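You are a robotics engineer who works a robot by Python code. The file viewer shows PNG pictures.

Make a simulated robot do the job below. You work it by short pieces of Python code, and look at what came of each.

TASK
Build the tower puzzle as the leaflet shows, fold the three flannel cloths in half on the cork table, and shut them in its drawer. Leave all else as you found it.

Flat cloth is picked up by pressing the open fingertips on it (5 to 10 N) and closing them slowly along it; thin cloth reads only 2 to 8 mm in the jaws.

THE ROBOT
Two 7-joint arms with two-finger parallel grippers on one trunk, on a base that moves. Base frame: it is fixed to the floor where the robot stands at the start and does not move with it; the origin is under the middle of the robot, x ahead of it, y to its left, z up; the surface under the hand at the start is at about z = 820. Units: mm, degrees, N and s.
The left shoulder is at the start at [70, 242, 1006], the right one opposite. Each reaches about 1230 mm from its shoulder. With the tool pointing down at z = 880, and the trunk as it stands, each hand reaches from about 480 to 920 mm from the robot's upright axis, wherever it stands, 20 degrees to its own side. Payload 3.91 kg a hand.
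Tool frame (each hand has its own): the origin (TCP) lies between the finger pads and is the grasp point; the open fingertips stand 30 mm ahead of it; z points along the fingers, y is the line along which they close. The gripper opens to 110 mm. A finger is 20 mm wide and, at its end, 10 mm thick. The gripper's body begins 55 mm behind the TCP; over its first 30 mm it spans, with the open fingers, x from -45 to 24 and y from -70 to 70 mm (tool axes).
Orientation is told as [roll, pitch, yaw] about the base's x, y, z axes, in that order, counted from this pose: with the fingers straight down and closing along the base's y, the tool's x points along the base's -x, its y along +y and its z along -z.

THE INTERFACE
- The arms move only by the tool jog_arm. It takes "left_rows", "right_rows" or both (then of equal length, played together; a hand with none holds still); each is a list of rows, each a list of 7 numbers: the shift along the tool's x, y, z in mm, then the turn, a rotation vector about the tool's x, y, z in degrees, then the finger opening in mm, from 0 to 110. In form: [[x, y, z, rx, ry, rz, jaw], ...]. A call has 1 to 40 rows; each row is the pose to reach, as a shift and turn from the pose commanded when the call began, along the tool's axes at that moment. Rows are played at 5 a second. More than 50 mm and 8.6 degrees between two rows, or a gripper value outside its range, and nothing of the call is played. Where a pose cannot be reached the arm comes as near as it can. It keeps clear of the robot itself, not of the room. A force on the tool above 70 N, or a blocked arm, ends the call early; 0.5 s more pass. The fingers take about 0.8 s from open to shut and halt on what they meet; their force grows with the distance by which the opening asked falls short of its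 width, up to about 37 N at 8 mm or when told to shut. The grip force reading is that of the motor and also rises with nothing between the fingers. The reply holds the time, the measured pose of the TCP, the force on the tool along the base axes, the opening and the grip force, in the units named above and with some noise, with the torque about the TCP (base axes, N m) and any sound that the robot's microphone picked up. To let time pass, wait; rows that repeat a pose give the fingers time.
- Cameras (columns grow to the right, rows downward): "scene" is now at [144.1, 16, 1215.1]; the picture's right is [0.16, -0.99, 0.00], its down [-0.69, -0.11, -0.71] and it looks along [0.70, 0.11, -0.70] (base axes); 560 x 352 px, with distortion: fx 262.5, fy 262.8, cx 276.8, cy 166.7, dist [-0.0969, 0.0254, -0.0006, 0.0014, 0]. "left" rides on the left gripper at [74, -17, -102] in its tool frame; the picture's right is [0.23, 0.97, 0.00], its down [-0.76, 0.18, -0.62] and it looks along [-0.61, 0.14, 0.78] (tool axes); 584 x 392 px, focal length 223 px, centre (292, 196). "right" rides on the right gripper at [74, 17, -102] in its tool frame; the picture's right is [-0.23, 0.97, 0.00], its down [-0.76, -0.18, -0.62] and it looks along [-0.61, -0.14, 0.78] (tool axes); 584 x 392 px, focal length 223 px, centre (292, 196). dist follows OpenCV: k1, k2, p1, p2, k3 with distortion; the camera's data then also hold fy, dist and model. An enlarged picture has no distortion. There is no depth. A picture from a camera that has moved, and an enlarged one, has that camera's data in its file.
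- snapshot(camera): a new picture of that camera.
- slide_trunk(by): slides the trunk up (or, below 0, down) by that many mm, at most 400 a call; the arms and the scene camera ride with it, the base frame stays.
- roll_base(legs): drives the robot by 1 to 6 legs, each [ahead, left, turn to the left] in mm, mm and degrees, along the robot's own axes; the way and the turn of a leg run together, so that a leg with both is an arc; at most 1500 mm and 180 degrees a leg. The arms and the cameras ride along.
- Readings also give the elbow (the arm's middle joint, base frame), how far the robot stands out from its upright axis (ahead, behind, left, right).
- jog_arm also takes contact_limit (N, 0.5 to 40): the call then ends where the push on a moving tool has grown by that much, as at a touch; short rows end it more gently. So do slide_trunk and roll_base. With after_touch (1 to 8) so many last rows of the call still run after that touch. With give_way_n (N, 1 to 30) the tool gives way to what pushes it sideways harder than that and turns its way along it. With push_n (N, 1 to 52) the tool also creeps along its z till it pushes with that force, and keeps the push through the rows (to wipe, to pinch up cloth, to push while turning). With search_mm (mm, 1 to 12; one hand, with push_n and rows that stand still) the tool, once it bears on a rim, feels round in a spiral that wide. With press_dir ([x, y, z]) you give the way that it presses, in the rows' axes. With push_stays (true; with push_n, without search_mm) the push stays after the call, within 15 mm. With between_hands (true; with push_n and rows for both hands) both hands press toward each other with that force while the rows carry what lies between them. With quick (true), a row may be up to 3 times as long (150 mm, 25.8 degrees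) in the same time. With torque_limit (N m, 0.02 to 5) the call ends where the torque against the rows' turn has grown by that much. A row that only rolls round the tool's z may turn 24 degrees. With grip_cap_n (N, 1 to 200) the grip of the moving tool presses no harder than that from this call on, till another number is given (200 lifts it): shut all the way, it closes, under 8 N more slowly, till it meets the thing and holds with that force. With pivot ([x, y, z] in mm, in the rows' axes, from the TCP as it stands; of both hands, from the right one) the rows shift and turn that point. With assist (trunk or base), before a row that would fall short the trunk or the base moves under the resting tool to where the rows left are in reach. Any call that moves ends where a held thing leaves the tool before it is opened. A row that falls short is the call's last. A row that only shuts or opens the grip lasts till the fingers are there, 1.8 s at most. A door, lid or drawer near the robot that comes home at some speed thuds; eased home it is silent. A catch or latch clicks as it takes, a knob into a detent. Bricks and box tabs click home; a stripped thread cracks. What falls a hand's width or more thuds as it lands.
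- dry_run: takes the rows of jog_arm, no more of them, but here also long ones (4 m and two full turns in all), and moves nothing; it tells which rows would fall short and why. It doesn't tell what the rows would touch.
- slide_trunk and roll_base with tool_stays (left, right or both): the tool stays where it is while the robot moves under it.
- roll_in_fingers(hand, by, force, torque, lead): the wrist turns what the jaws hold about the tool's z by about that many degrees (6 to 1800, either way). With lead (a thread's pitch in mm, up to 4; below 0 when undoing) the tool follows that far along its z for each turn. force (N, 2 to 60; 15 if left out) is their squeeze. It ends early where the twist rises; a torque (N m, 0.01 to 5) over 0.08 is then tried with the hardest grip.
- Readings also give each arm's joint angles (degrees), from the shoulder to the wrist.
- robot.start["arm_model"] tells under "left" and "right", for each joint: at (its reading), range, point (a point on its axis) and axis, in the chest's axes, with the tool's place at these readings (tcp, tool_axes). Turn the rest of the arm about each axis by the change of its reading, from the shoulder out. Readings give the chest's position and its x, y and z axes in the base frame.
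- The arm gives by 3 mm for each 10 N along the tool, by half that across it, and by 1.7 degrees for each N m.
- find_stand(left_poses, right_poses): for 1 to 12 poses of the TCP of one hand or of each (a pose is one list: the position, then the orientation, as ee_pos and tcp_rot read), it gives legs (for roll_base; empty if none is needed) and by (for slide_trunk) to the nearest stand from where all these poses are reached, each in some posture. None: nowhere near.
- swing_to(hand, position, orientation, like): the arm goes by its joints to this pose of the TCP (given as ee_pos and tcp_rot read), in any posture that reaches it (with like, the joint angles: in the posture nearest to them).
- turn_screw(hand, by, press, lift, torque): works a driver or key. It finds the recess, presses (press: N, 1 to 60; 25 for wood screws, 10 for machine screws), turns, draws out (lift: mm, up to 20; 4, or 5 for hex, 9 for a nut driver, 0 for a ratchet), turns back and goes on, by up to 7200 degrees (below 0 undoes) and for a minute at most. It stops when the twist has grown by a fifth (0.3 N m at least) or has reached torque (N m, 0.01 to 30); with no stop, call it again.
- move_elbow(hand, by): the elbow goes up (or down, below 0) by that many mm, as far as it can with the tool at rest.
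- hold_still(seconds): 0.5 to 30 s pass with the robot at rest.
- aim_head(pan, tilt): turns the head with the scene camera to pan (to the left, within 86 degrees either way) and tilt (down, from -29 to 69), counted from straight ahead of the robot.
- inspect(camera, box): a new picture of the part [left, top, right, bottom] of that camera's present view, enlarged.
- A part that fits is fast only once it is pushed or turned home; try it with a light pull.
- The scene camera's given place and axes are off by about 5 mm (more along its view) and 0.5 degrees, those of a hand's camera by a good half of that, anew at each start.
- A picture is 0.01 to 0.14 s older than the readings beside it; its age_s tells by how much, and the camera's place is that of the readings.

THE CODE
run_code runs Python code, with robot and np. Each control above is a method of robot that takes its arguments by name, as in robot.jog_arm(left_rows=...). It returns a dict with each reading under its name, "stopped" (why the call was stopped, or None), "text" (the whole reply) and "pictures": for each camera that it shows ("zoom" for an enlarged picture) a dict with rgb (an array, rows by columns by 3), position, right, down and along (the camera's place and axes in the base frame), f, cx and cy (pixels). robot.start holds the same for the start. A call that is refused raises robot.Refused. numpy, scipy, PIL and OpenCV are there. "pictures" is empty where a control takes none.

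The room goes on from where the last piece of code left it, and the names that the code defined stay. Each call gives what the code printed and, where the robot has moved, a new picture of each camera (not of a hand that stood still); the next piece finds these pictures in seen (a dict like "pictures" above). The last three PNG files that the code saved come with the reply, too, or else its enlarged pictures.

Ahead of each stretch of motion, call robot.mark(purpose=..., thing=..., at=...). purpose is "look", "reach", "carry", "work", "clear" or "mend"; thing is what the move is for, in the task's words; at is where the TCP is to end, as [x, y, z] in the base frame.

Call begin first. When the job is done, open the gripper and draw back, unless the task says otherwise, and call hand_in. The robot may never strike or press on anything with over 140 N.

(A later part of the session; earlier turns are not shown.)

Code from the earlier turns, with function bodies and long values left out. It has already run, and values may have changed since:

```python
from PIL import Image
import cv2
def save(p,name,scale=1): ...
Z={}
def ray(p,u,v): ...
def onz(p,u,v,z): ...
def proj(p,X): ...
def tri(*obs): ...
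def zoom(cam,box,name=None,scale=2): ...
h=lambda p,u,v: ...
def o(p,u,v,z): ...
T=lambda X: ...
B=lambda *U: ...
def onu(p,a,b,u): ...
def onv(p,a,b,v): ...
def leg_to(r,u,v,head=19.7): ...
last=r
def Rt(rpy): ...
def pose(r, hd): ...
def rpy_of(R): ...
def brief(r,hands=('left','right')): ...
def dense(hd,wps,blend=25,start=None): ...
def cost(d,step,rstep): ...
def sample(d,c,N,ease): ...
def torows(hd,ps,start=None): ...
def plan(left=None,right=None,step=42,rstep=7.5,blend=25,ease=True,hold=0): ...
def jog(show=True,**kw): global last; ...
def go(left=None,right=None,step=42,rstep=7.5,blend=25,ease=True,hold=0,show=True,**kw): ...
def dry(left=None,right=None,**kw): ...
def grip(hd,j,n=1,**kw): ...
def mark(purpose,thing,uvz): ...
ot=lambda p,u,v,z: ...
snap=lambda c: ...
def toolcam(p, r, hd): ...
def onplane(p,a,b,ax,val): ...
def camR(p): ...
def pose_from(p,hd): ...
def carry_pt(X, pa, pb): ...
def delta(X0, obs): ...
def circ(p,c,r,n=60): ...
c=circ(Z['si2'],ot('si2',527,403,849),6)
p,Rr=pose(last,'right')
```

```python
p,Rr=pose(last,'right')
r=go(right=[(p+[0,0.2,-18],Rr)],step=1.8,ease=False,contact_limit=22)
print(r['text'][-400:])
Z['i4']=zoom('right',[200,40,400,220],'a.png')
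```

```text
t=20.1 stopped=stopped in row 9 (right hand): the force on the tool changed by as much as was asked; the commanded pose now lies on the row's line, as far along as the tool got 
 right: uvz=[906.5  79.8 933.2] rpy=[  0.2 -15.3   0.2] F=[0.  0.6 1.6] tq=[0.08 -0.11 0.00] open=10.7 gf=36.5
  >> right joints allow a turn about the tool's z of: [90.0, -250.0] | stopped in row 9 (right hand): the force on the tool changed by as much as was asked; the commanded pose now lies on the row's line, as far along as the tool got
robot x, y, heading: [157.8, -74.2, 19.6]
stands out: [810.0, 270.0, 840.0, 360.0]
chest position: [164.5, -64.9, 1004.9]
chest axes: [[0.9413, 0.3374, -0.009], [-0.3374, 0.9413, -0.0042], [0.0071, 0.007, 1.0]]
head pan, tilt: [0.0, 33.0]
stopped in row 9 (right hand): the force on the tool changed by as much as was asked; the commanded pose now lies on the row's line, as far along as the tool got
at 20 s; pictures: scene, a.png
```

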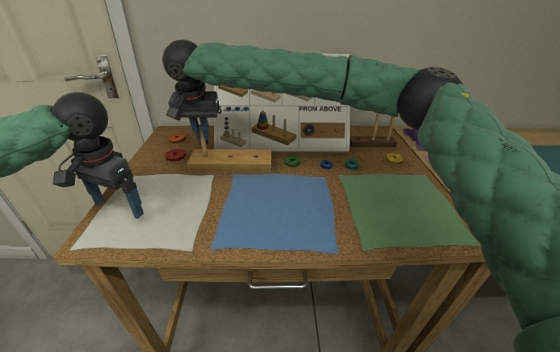

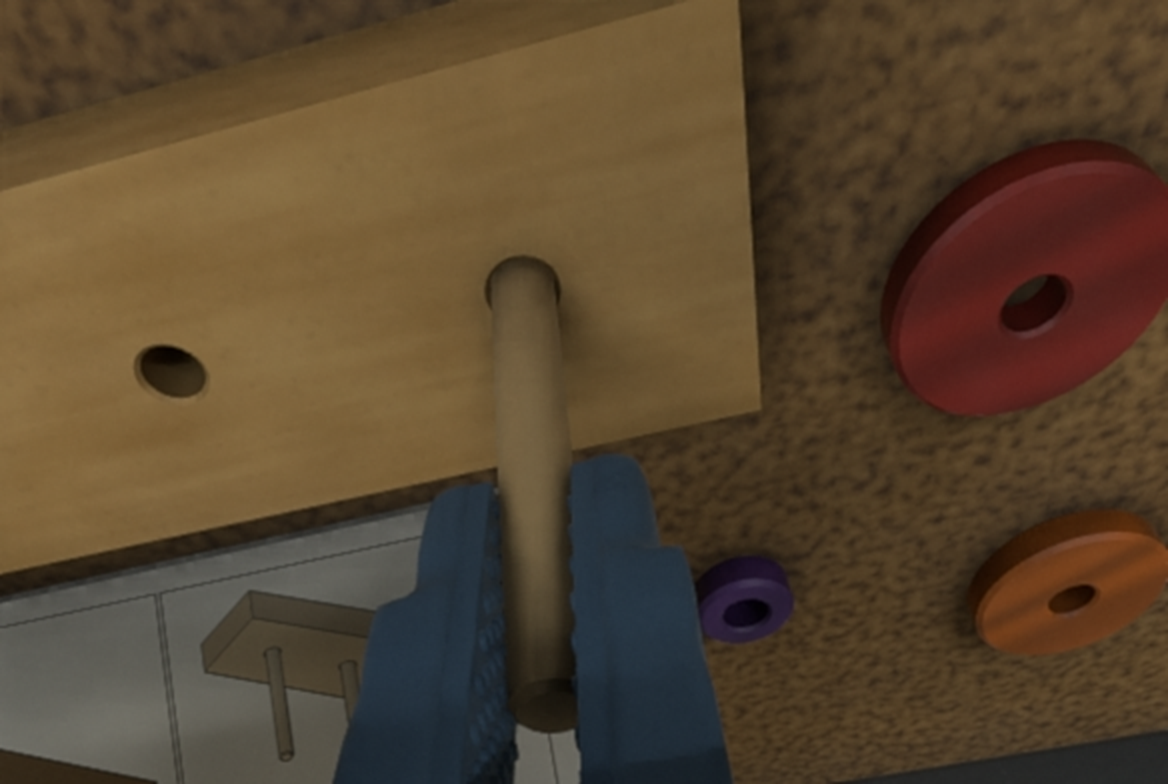

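```python
print('floor seen at',onu(Z['i1'],506/2,177/2,909.8+6.3), onu(Z['i4'],170/2,368/2,910+6.3))
p,Rr=pose(last,'right'); Z['b0']=zoom('scene',[180,135,275,195])
r=go(right=[(p+[0,0,3.0],Rr)],step=1.5,ease=False,hold=2)
Z['i5']=zoom('right',[200,40,400,220],'a.png')
Z['b1']=zoom('scene',[180,135,275,195],'b.png')
```

```text
floor seen at [916.1  79.2 827.5] [916.3   2.8 833.5]
t=21.0 stopped=None 
 right: uvz=[906.5  79.7 935.7] rpy=[  0.1 -15.3   0.2] F=[-0.7  0.1 -0.3] tq=[0.03 -0.03 0.00] open=10.7 gf=37.3
  >> right joints allow a turn about the tool's z of: [90.0, -250.0]
at 21 s; pictures: scene, a.png, b.png
```

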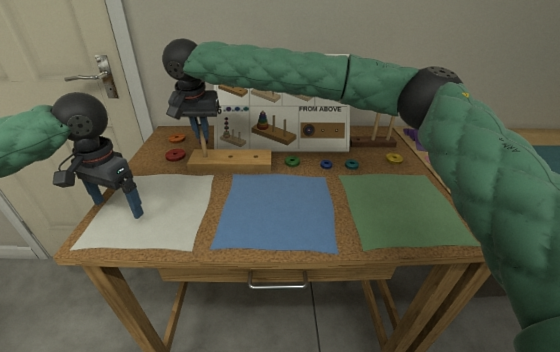

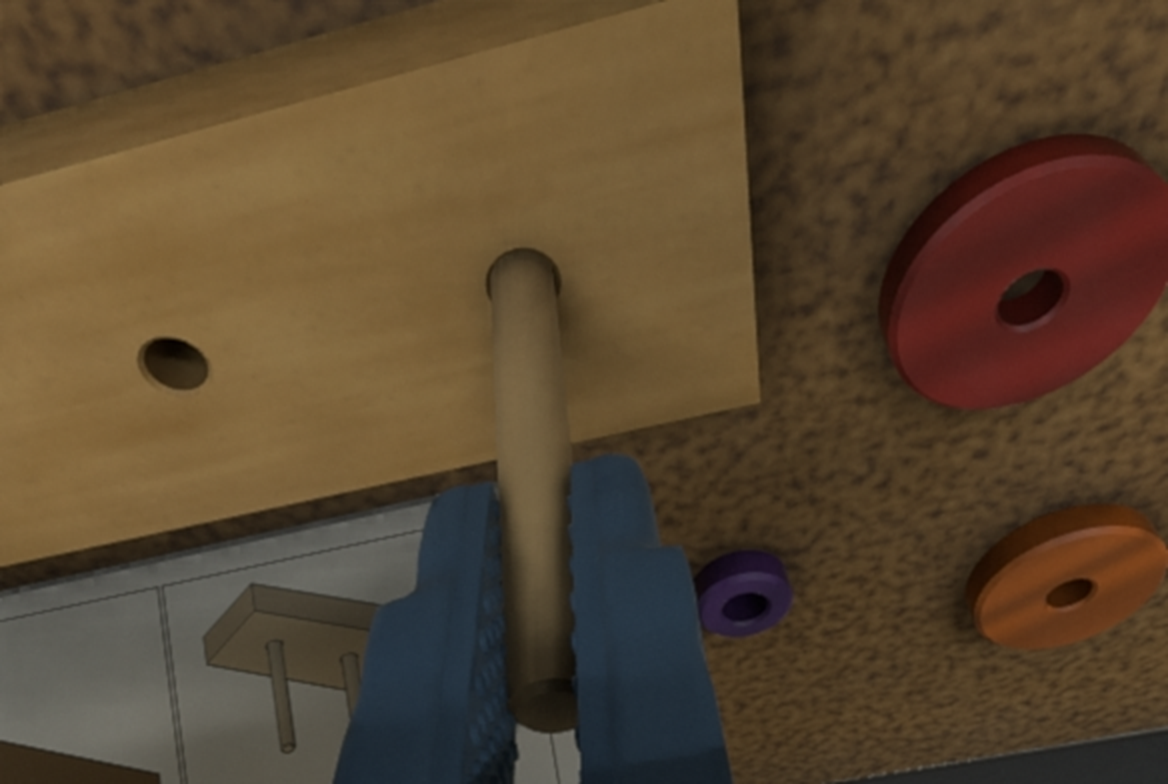

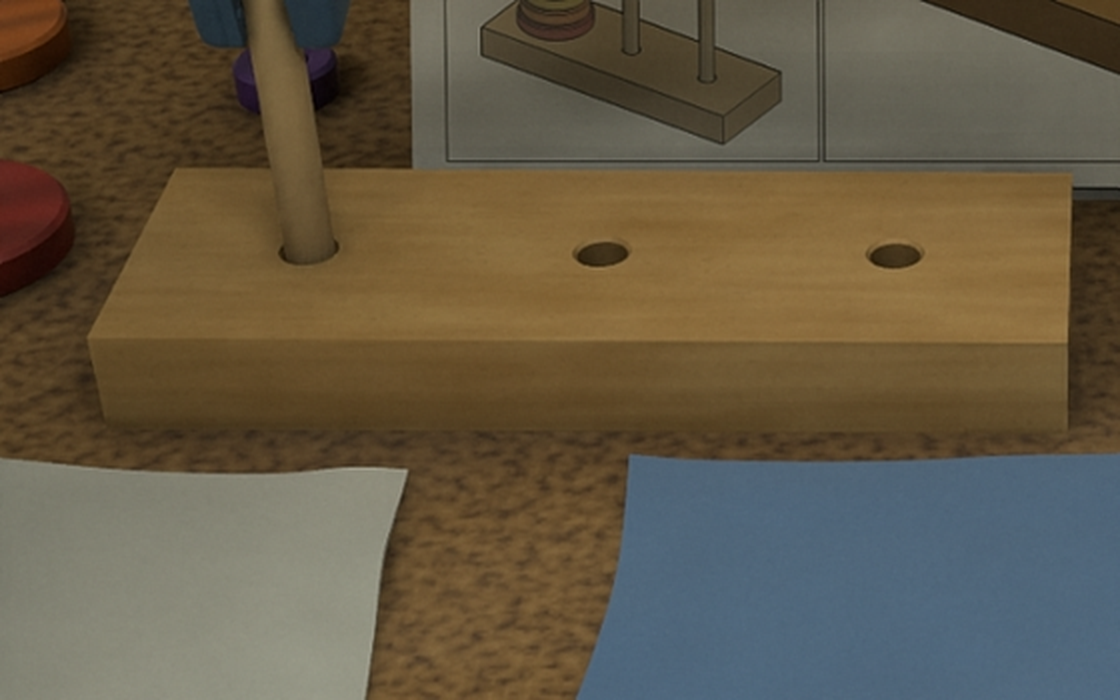

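```python
def crop(p,box,name,gain=2.5,scale=8,over=None):
    a=np.asarray(p['rgb']).astype(float)[box[1]:box[3],box[0]:box[2]]
    a=np.clip(255*(a*gain/255)**0.8,0,255).astype(np.uint8)
    a=cv2.resize(a,None,fx=scale,fy=scale,interpolation=cv2.INTER_CUBIC)
    if over:
        for pts,col in over:
            q=((np.array(pts)/2-[box[0],box[1]])*scale).astype(np.int32)
            for x,y in q: cv2.circle(a,(int(x),int(y)),1,col,-1)
    Image.fromarray(a).save(name)
c=ot('i1',506,187,845)
crop(Z['i1'],[228,68,278,118],'a.png',scale=14,over=[(circ(Z['i1'],c+[0,0,-16],6.3),(255,0,0)),(circ(Z['i1'],c+[0,0,-20],6.3),(0,0,255))])
c=ot('i2',586,478,845)
crop(Z['i2'],[233,180,353,300],'b.png',gain=3.5,scale=6,over=[(circ(Z['i2'],c+[0,0,-16],6.3),(255,0,0)),(circ(Z['i2'],c+[0,0,-20],6.3),(0,0,255)),(circ(Z['i2'],c+[0,0,-0.8],6.3),(0,255,0))])
Z['leaf6']=zoom('scene',[246,104,300,140],'c.png')
```

```text
at 21 s; pictures: a.png, b.png, c.png
```

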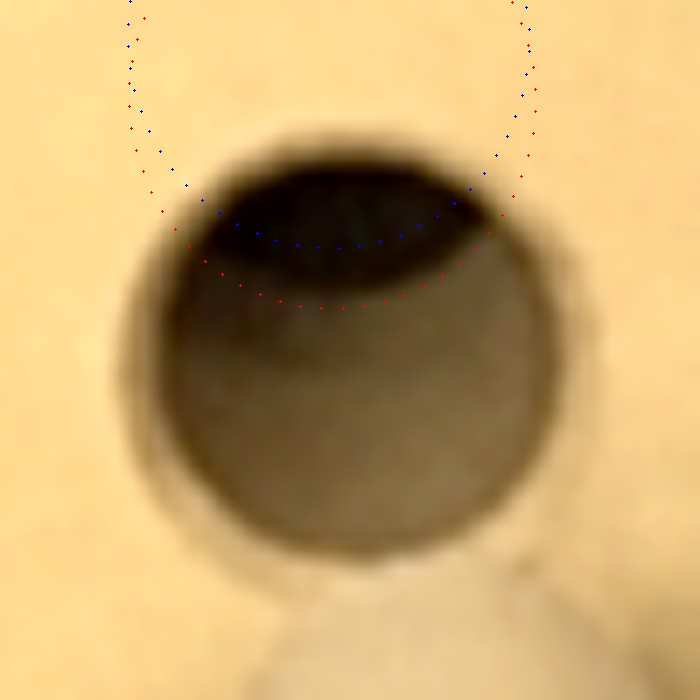

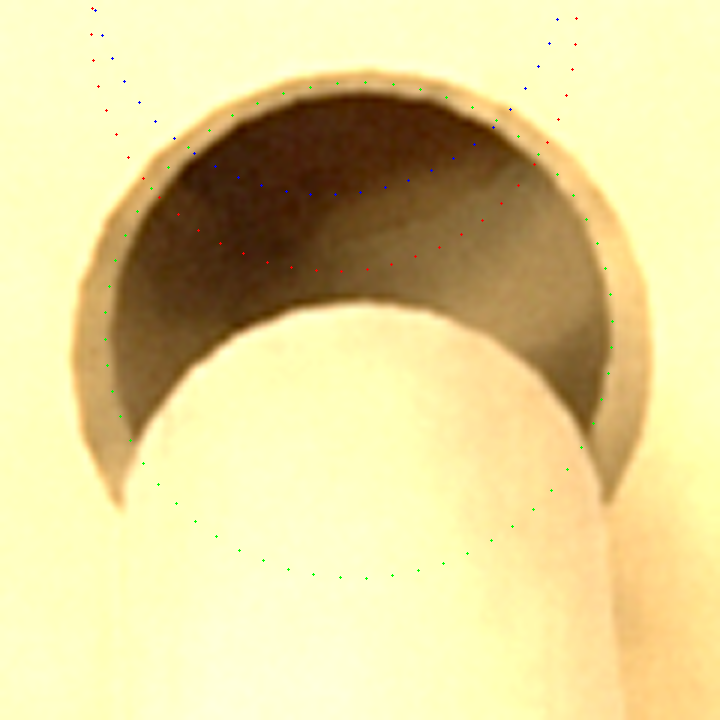

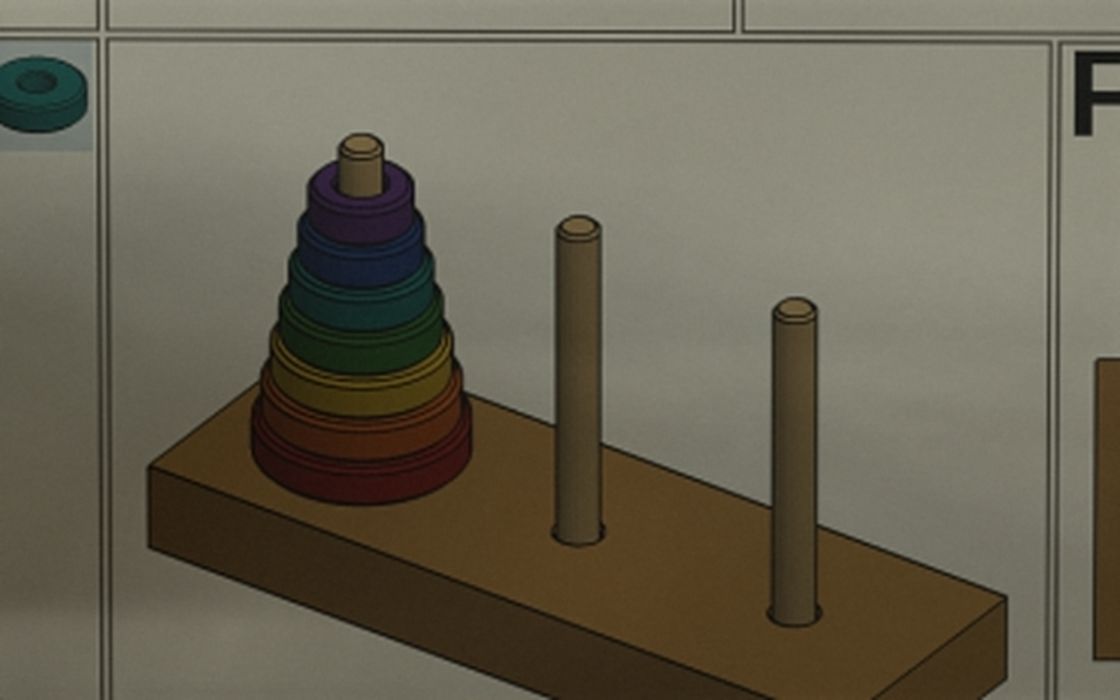

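```python
p,Rr=pose(last,'right')
dn=list(map(float,Rr.T@[0,0,-1]))
r=jog(right_rows=[[0,0,0,0,0,0,0]]*9,push_n=38,press_dir=dn)
Z['i6']=zoom('right',[200,40,400,220],'a.png')
```

```text
t=23.3 stopped=None 
 right: uvz=[905.4  79.8 923.8] rpy=[  0.2 -15.8   0.2] F=[-0.8 -0.7 31.7] tq=[-0.04 -0.12 0.00] open=11.0 gf=37.1
  >> right joints allow a turn about the tool's z of: [90.0, -250.0]
at 23 s; pictures: scene, right, a.png
```

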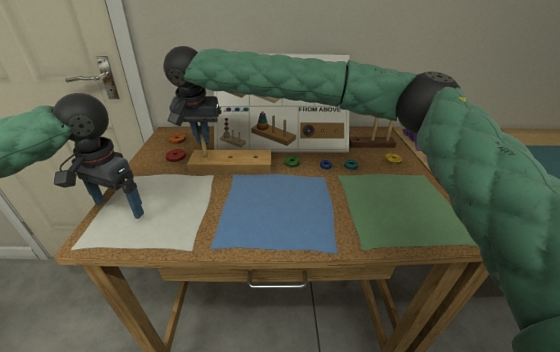

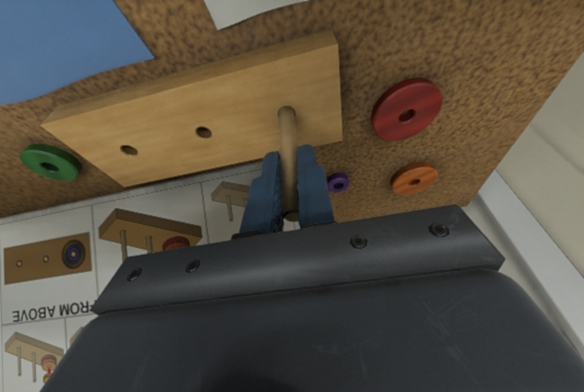

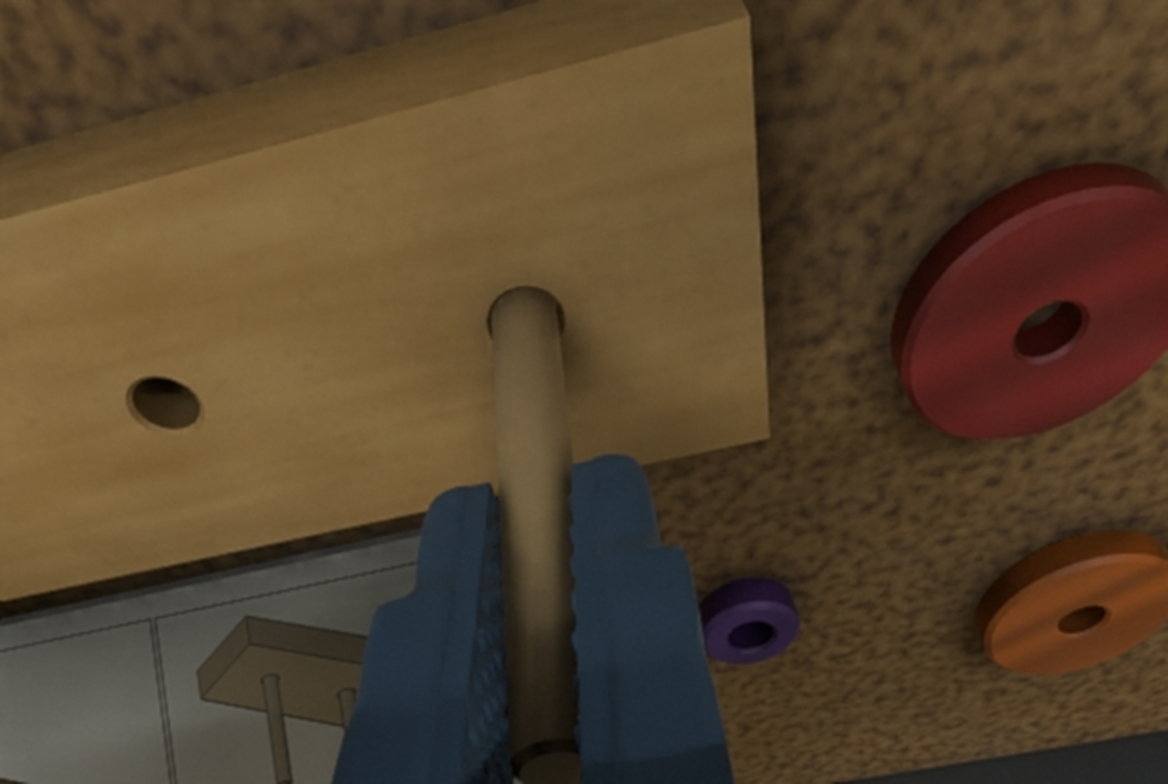

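```python
print('peg top by scene'); Z['st']=zoom('scene',[170,100,250,170],'b.png')
p,Rr=pose(last,'right')
r=go(right=[(p+[0,0,12.0],Rr)],step=4,ease=False,hold=2)
Z['i7']=zoom('right',[200,40,400,220],'a.png')
```

```text
peg top by scene
t=24.7 stopped=None 
 right: uvz=[906.1  79.9 924. ] rpy=[  0.1 -15.4   0.2] F=[-0.3 -0.2  5.3] tq=[-0.01 -0.05 0.00] open=10.7 gf=37.3
  >> right joints allow a turn about the tool's z of: [90.0, -250.0]
at 25 s; pictures: scene, b.png, a.png
```

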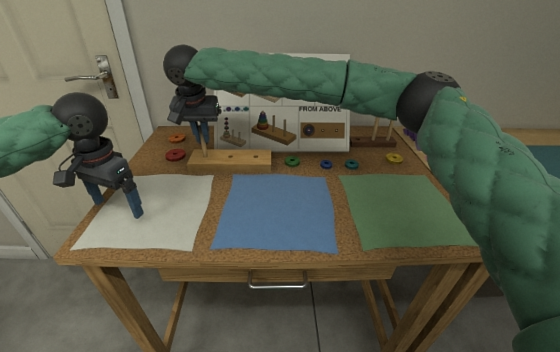

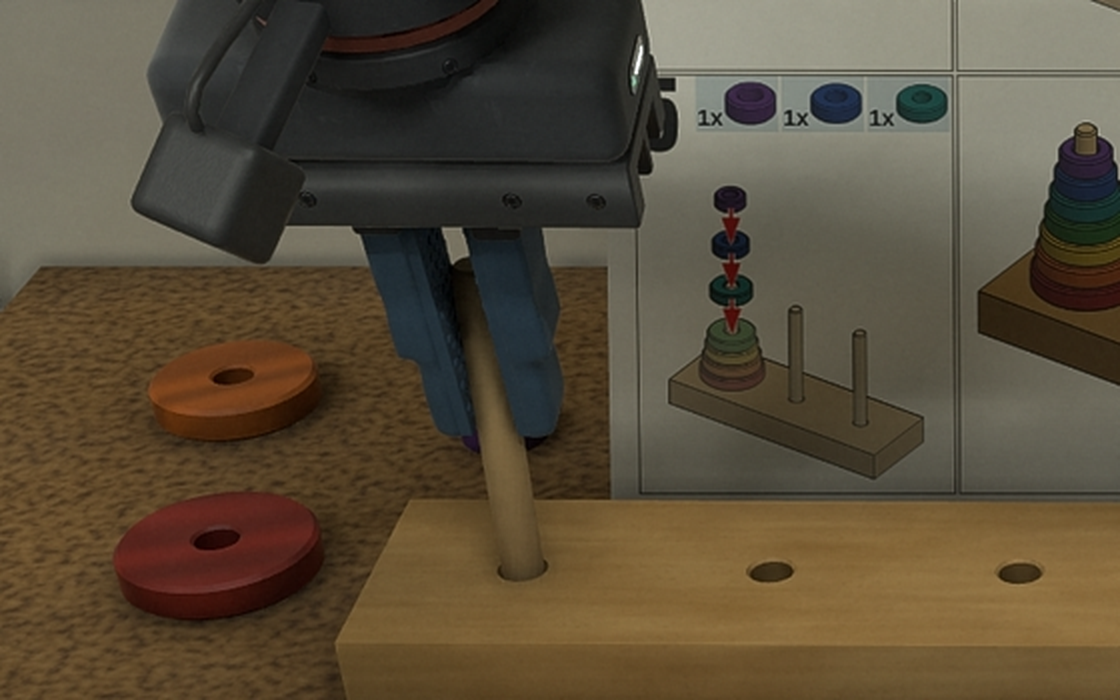

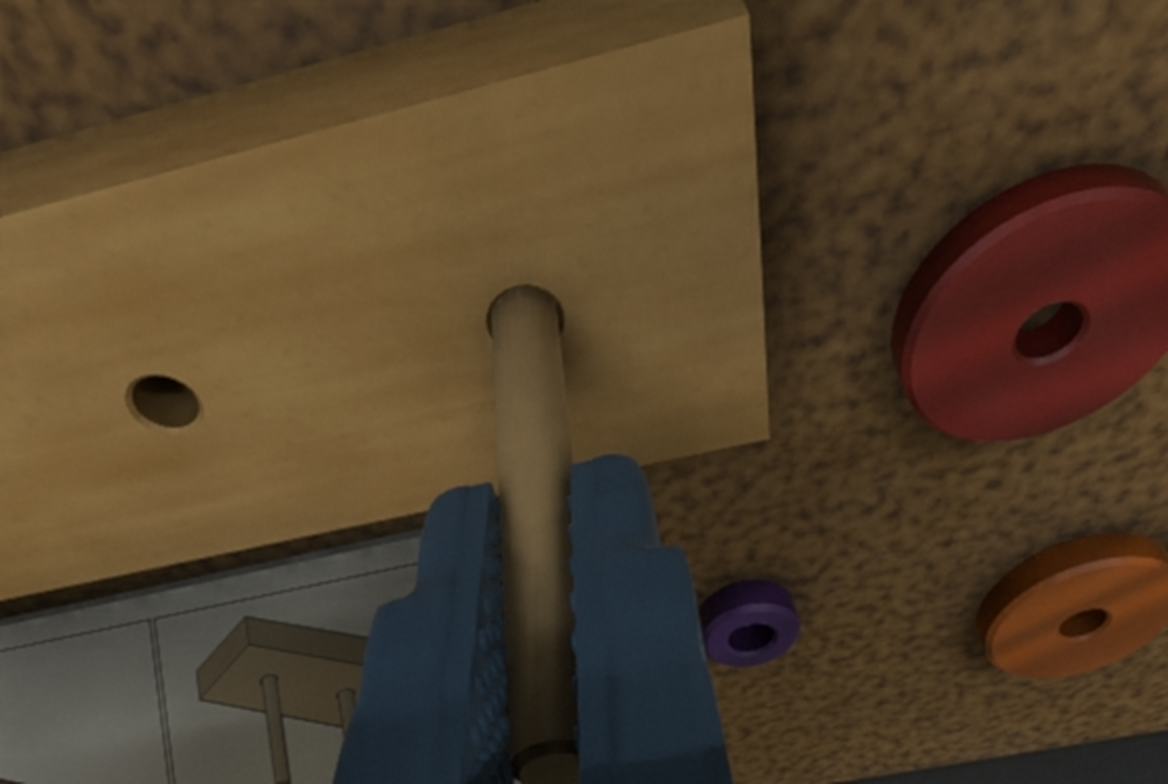

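```python
p,Rr=pose(last,'right')
r=go(right=[(p+[0,0,5.5],Rr)],step=3,ease=False,hold=2)
Z['i8']=zoom('right',[200,40,400,220],'a.png')
```

```text
t=25.5 stopped=None 
 right: uvz=[906.2  79.9 926.9] rpy=[  0.1 -15.3   0.2] F=[-0.2 -0.2 -0.5] tq=[0.01 -0.03 0.01] open=10.7 gf=37.1
  >> right joints allow a turn about the tool's z of: [90.0, -250.0]
at 26 s; pictures: scene, a.png
```

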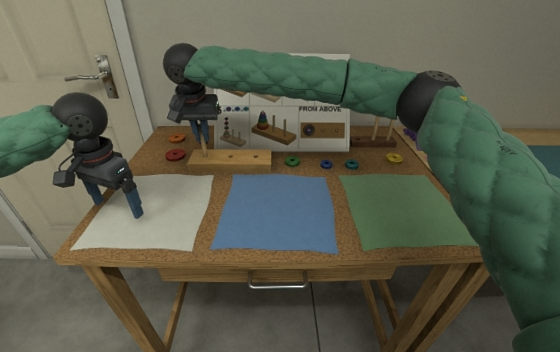

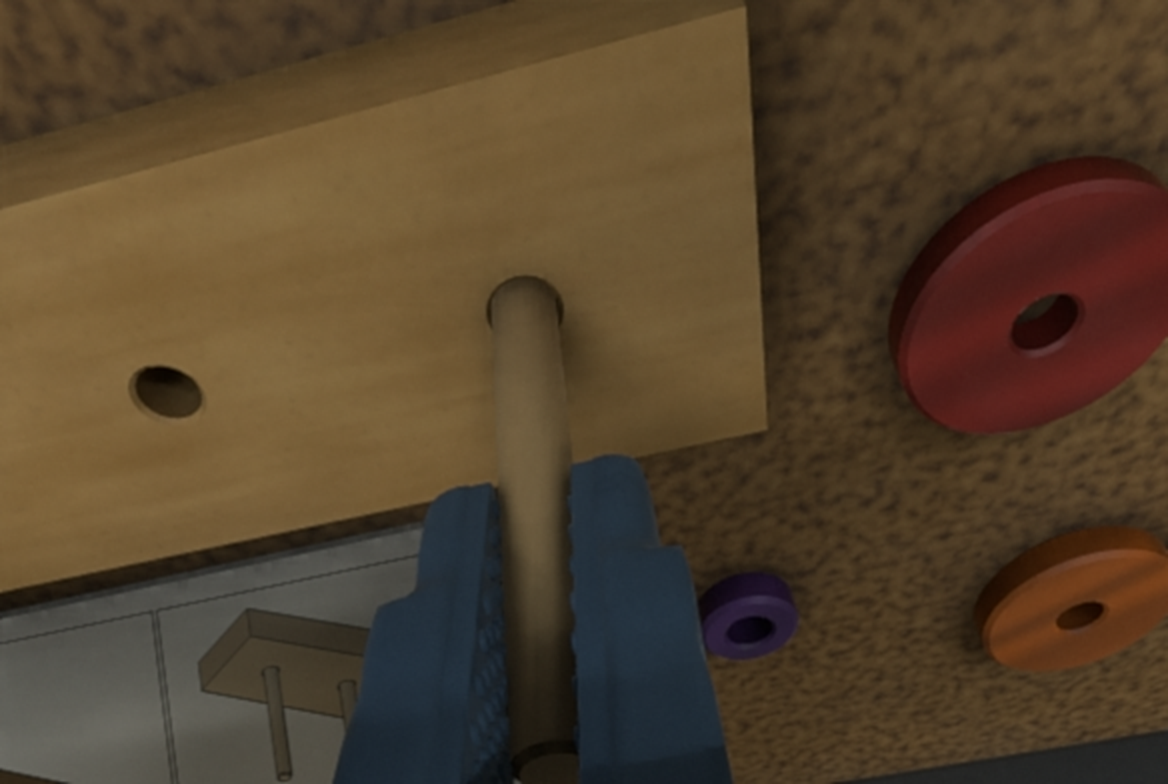

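```python
print('peg top',onu(Z['st'],463/2,266/2,912.6))
p,Rr=pose(last,'right')
r=go(right=[(p+[0,0,-3.6],Rr)],step=4,ease=False,show=False)
mark('clear','first peg',(900,70,990))
r=grip('right',32,show=False)
p,Rr=pose(last,'right')
mark('reach','second peg',(1030.5,-439.3,930.4))
r=go(right=[(p+[-6,0,62],(0,-15,0),32),((915,-330,985),),((985,-439.3,945),),((1030.2,-439.3,930.4),)],blend=30)
Z['g2a']=zoom('right',[200,60,400,240],'a.png')
Z['st2']=zoom('scene',[170,100,250,170],'b.png')
```

```text
peg top [912.6  88.  941.2]
t=30.7 stopped=None 
 right: uvz=[1029.8 -440.   931.4] rpy=[  0.  -14.6   0.3] F=[-0.4 -0.2 -0.3] tq=[0.01 -0.06 0.01] open=31.9 gf=0.1
  >> right joints allow a turn about the tool's z of: [130.0, -210.0]
at 31 s; pictures: scene, right, a.png, b.png
```

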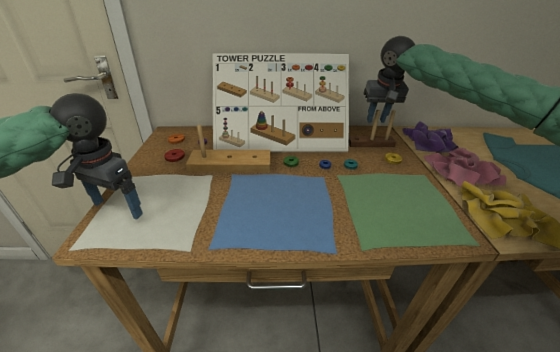

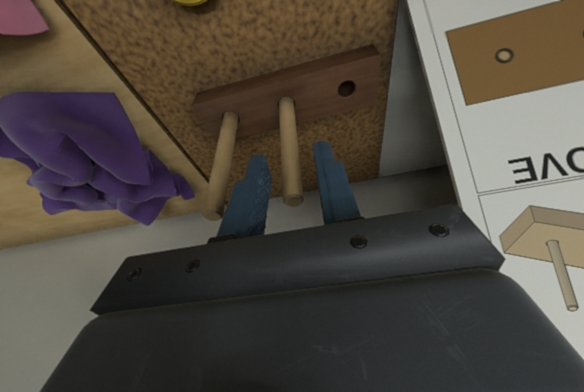

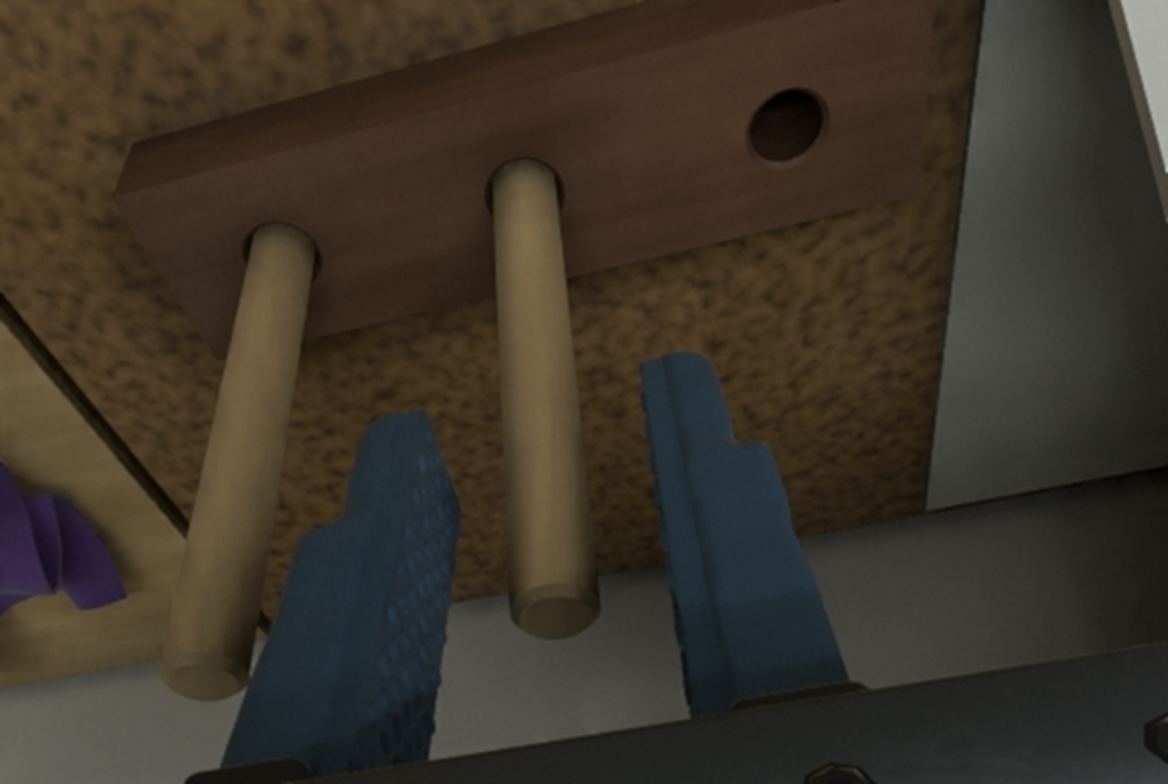

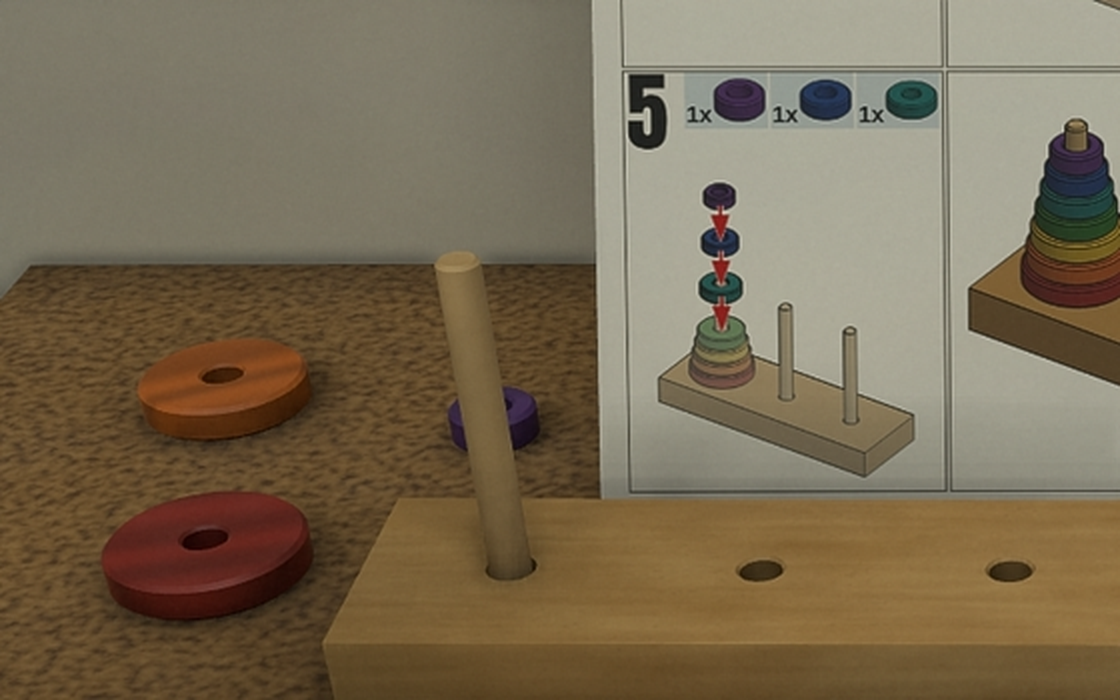

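```python
print('peg1 top',onu(Z['st2'],457/2,260/2,912.6), ot('st2',511,568,845))
r=grip('right',0)
p,Rr=pose(last,'right')
mark('carry','second peg',(906.3,8,953.5))
r=go(right=[(p+[0,0,47],Rr),((925,-385,990),(0,-15,0)),((906.3,-20,978),),((906.3,8,968),),((906.3,8,953.5),)],blend=18,hold=1)
Z['i2']=zoom('right',[235,50,335,117],'a.png')
Z['si2']=zoom('scene',[200,135,255,170],'b.png')
```

```text
peg1 top [912.6  85.9 942.6] [914.   86.6 845. ]
t=31.2 stopped=None 
 right: uvz=[1030.1 -439.9  931. ] rpy=[ -0.  -14.6  -0.2] F=[-0.6 -0.1 -0.3] tq=[0.01 -0.09 0.00] open=10.7 gf=36.9
  >> right joints allow a turn about the tool's z of: [130.0, -210.0]
t=35.0 stopped=None 
 right: uvz=[904.9   8.4 952. ] rpy=[ -0.1 -15.1   0.3] F=[-0.4 -0.1 -0.3] tq=[0.00 -0.08 0.00] open=10.7 gf=37.2
  >> right joints allow a turn about the tool's z of: [90.0, -250.0]
at 35 s; pictures: scene, right, a.png, b.png
```

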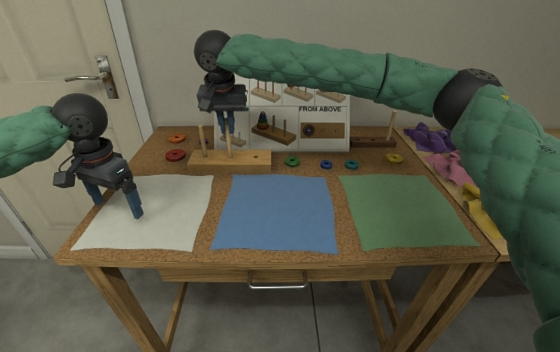

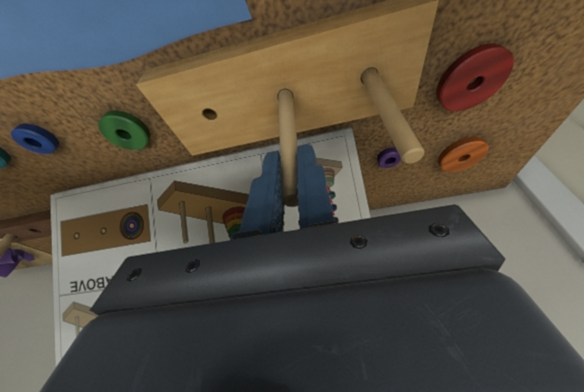

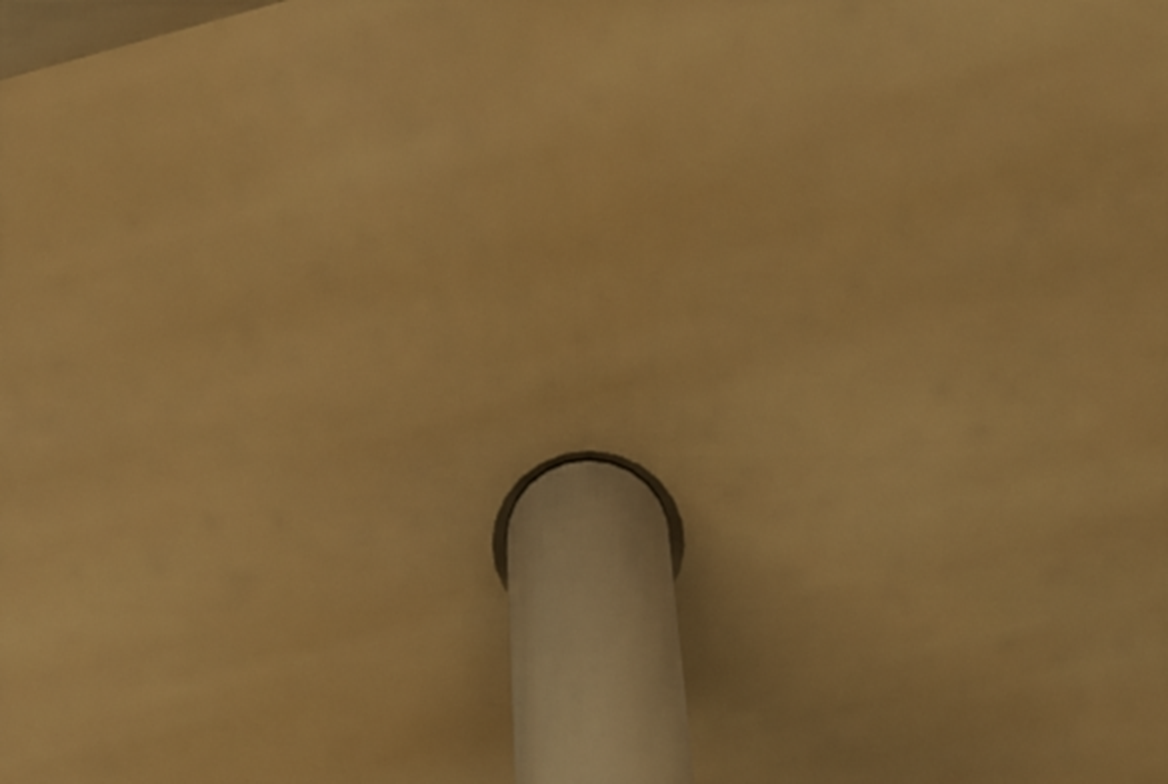

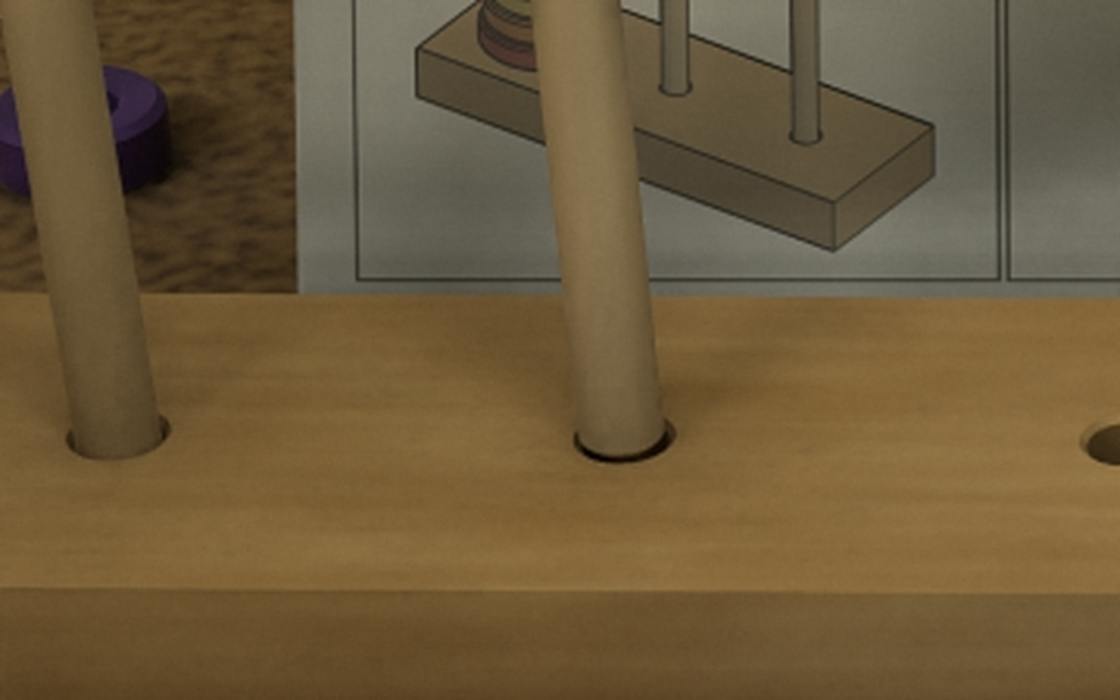

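```python
print(delta([910,8,845],[(Z['i2'],(588,546),(588,537)),(Z['si2'],(625,438),(621,435))]))
p,Rr=pose(last,'right')
mark('work','second peg',(905.7,8.3,933.5))
r=go(right=[(p+[0.8,-0.1,-1.5],Rr),(p+[0.8,-0.1,-33],Rr)],step=3,blend=1,ease=False,contact_limit=18)
Z['p1top']=zoom('right',[370,125,460,185],'a.png')
Z['discsR']=zoom('right',[0,100,130,200],'b.png')
```

```text
(array([-1.4,  0.3,  1.4]), array([-0.,  0., -0.,  0.]))
t=37.8 stopped=stopped in row 11 (right hand): the force on the tool changed by as much as was asked; the commanded pose now lies on the row's line, as far along as the tool got 
 right: uvz=[905.6   7.9 933.7] rpy=[  0.1 -15.6   0.2] F=[0.1 0.5 2.5] tq=[0.08 -0.16 0.01] open=10.7 gf=37.4
  >> right joints allow a turn about the tool's z of: [100.0, -250.0] | stopped in row 11 (right hand): the force on the tool changed by as much as was asked; the commanded pose now lies on the row's line, as far along as the tool got
at 38 s; pictures: scene, right, a.png, b.png
```

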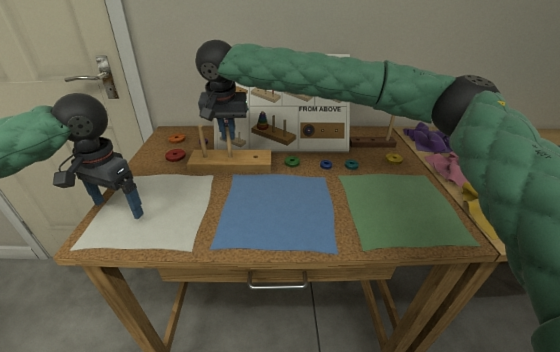

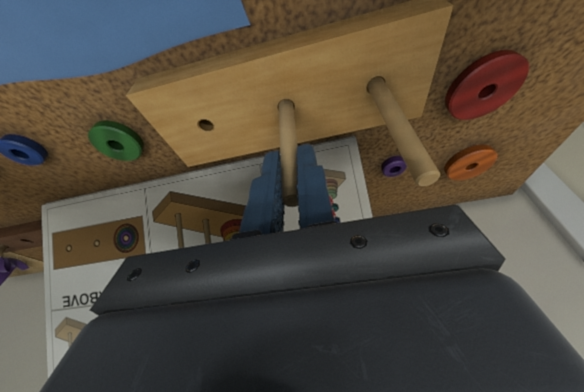

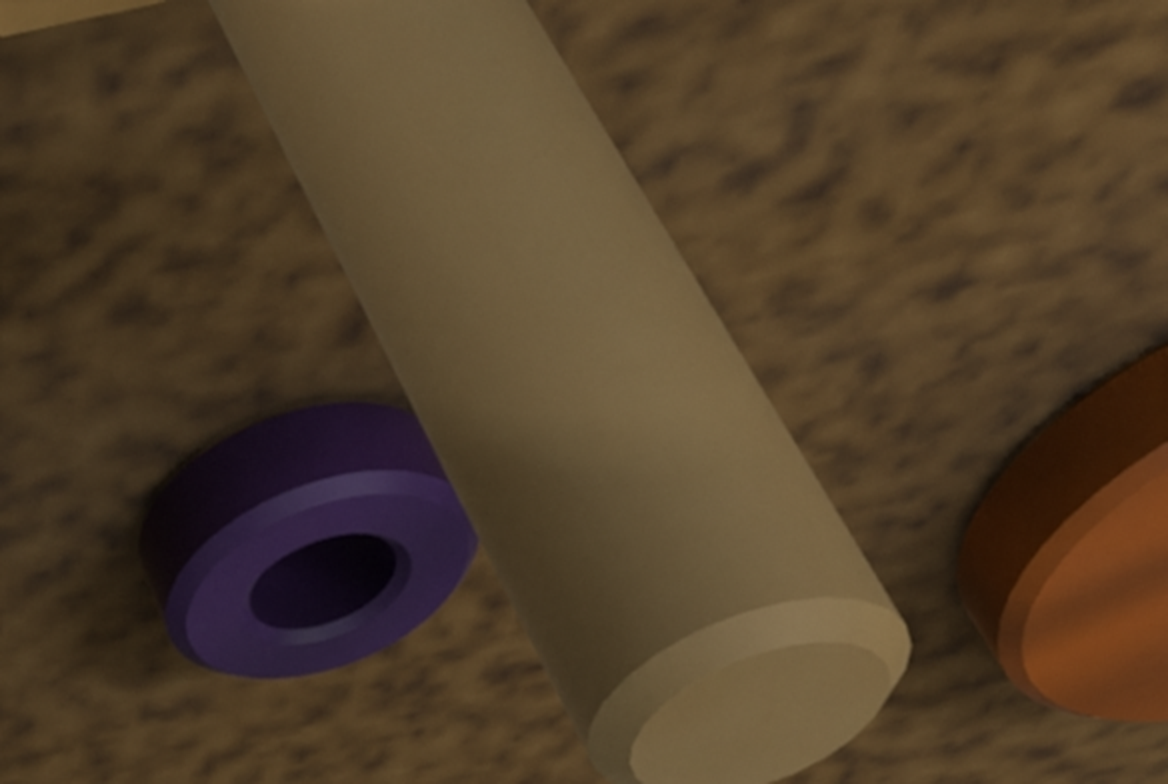

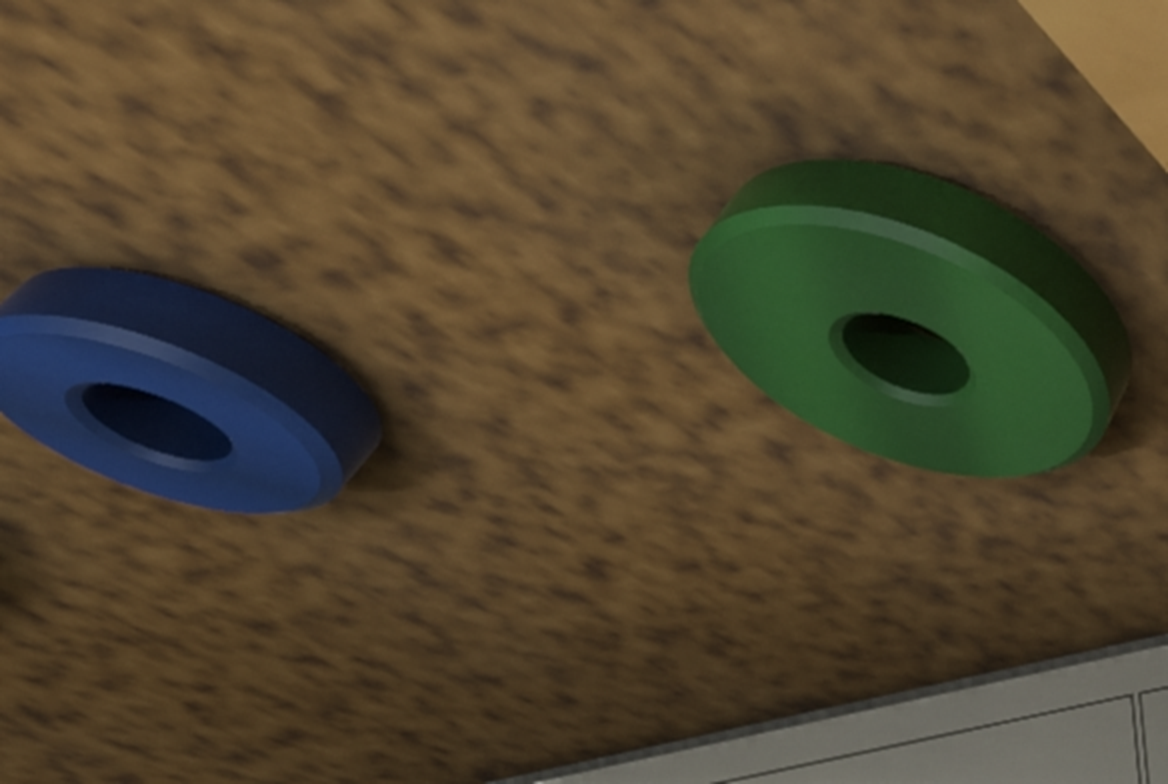

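```python
print('peg1 top',ot('p1top',761,718,942),'green',ot('discsR',900,359,832),'blue',ot('discsR',150,427,832),'purple',ot('p1top',331,590,832))
print('hole3',T(onz(seen['right'],206,124.7,845)),'peg3',ot('g2a',282,256,840))
mark('clear','second peg',(900,0,990))
r=grip('right',32,show=False)
p,Rr=pose(last,'right')
mark('reach','third peg',(1031,-489,930.4))
r=go(right=[(p+[-6,0,56],(0,-15,0),32),((920,-370,985),),((985,-488.8,945),),((1031.2,-488.8,930),)],blend=30)
Z['g3a']=zoom('right',[200,60,400,240],'a.png')
print(ot('g3a',525,192,840))
```

```text
peg1 top [910.5  80.6 942. ] green [ 916.8 -167.2  832. ] blue [ 901.9 -262.8  832. ] purple [1036.3  118.2  832. ]
hole3 [909.5 -62.8 845. ] peg3 [1033.9 -489.1  840. ]
t=43.3 stopped=None 
 right: uvz=[1030.7 -488.3  931.7] rpy=[  0.1 -15.2  -0.2] F=[-0.4 -0.2 -0.4] tq=[0.02 -0.07 0.00] open=31.9 gf=0.1
  >> right joints allow a turn about the tool's z of: [130.0, -200.0]
[1034.8 -487.3  840. ]
at 43 s; pictures: scene, right, a.png
```

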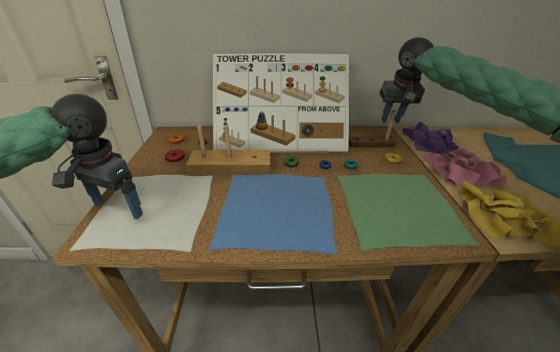

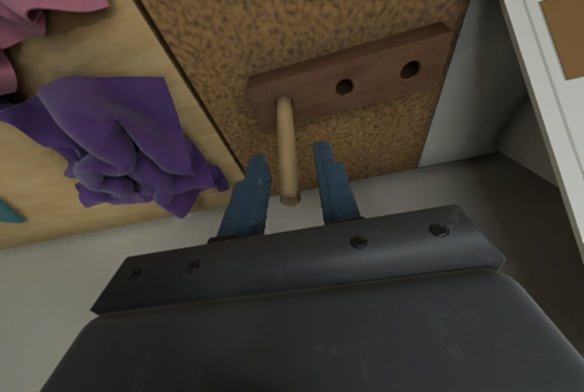

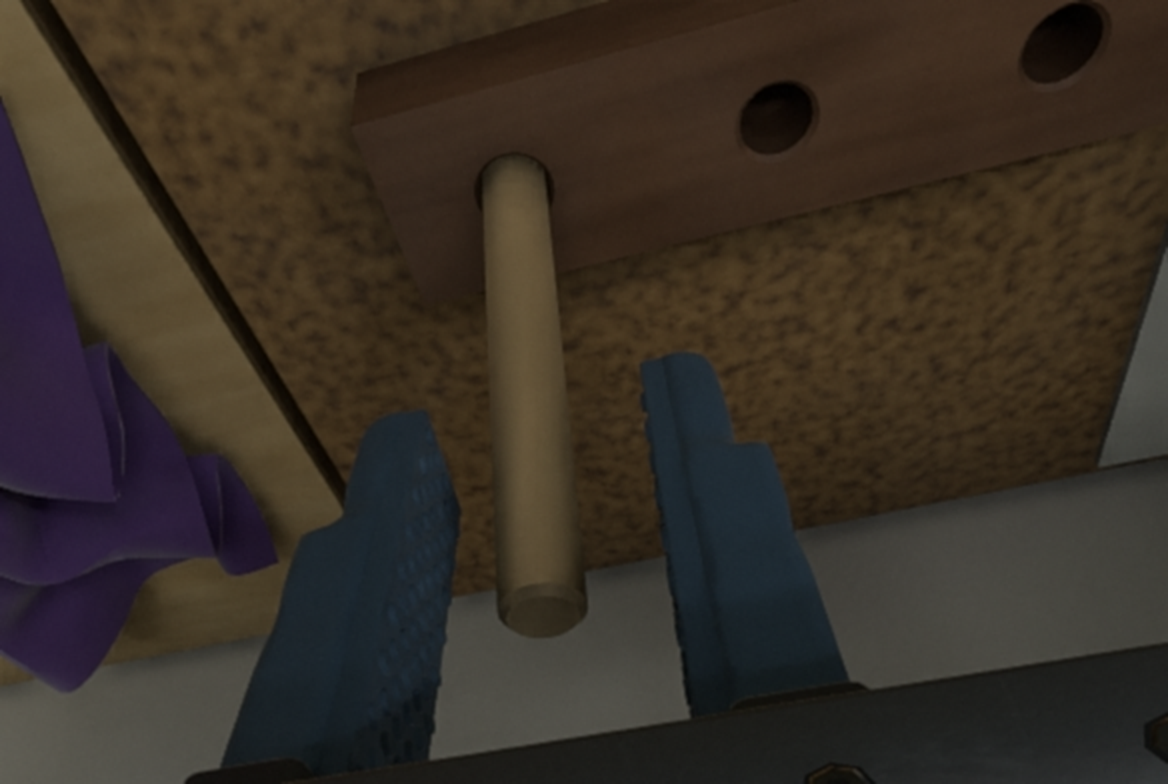

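```python
p,Rr=pose(last,'right')
r=go(right=[(p+[0,-1.2,-0.5],Rr,0)],ease=False)
p,Rr=pose(last,'right'); G3=(p,Rr)
mark('carry','third peg',(906,-63.5,954))
r=go(right=[(p+[0,0,47],Rr),((925,-430,990),(0,-15.2,0)),((906.5,-90,978),),((906.5,-63.6,968),),((906.5,-63.6,955),)],blend=18,hold=1)
Z['i2']=zoom('right',[235,50,335,117],'a.png')
Z['si2']=zoom('scene',[226,135,281,170],'b.png')
```

```text
t=44.0 stopped=None 
 right: uvz=[1030.8 -489.2  931.2] rpy=[ -0.  -15.1  -0.2] F=[-0.5 -0.1  0. ] tq=[0.01 -0.08 0.00] open=10.7 gf=36.7
  >> right joints allow a turn about the tool's z of: [130.0, -200.0]
t=47.4 stopped=None 
 right: uvz=[905.2 -64.2 953.6] rpy=[ -0.1 -15.4   0.2] F=[-0.2 -0.2 -0.4] tq=[0.03 -0.04 0.01] open=10.7 gf=37.1
  >> right joints allow a turn about the tool's z of: [100.0, -240.0]
at 47 s; pictures: scene, right, a.png, b.png
```

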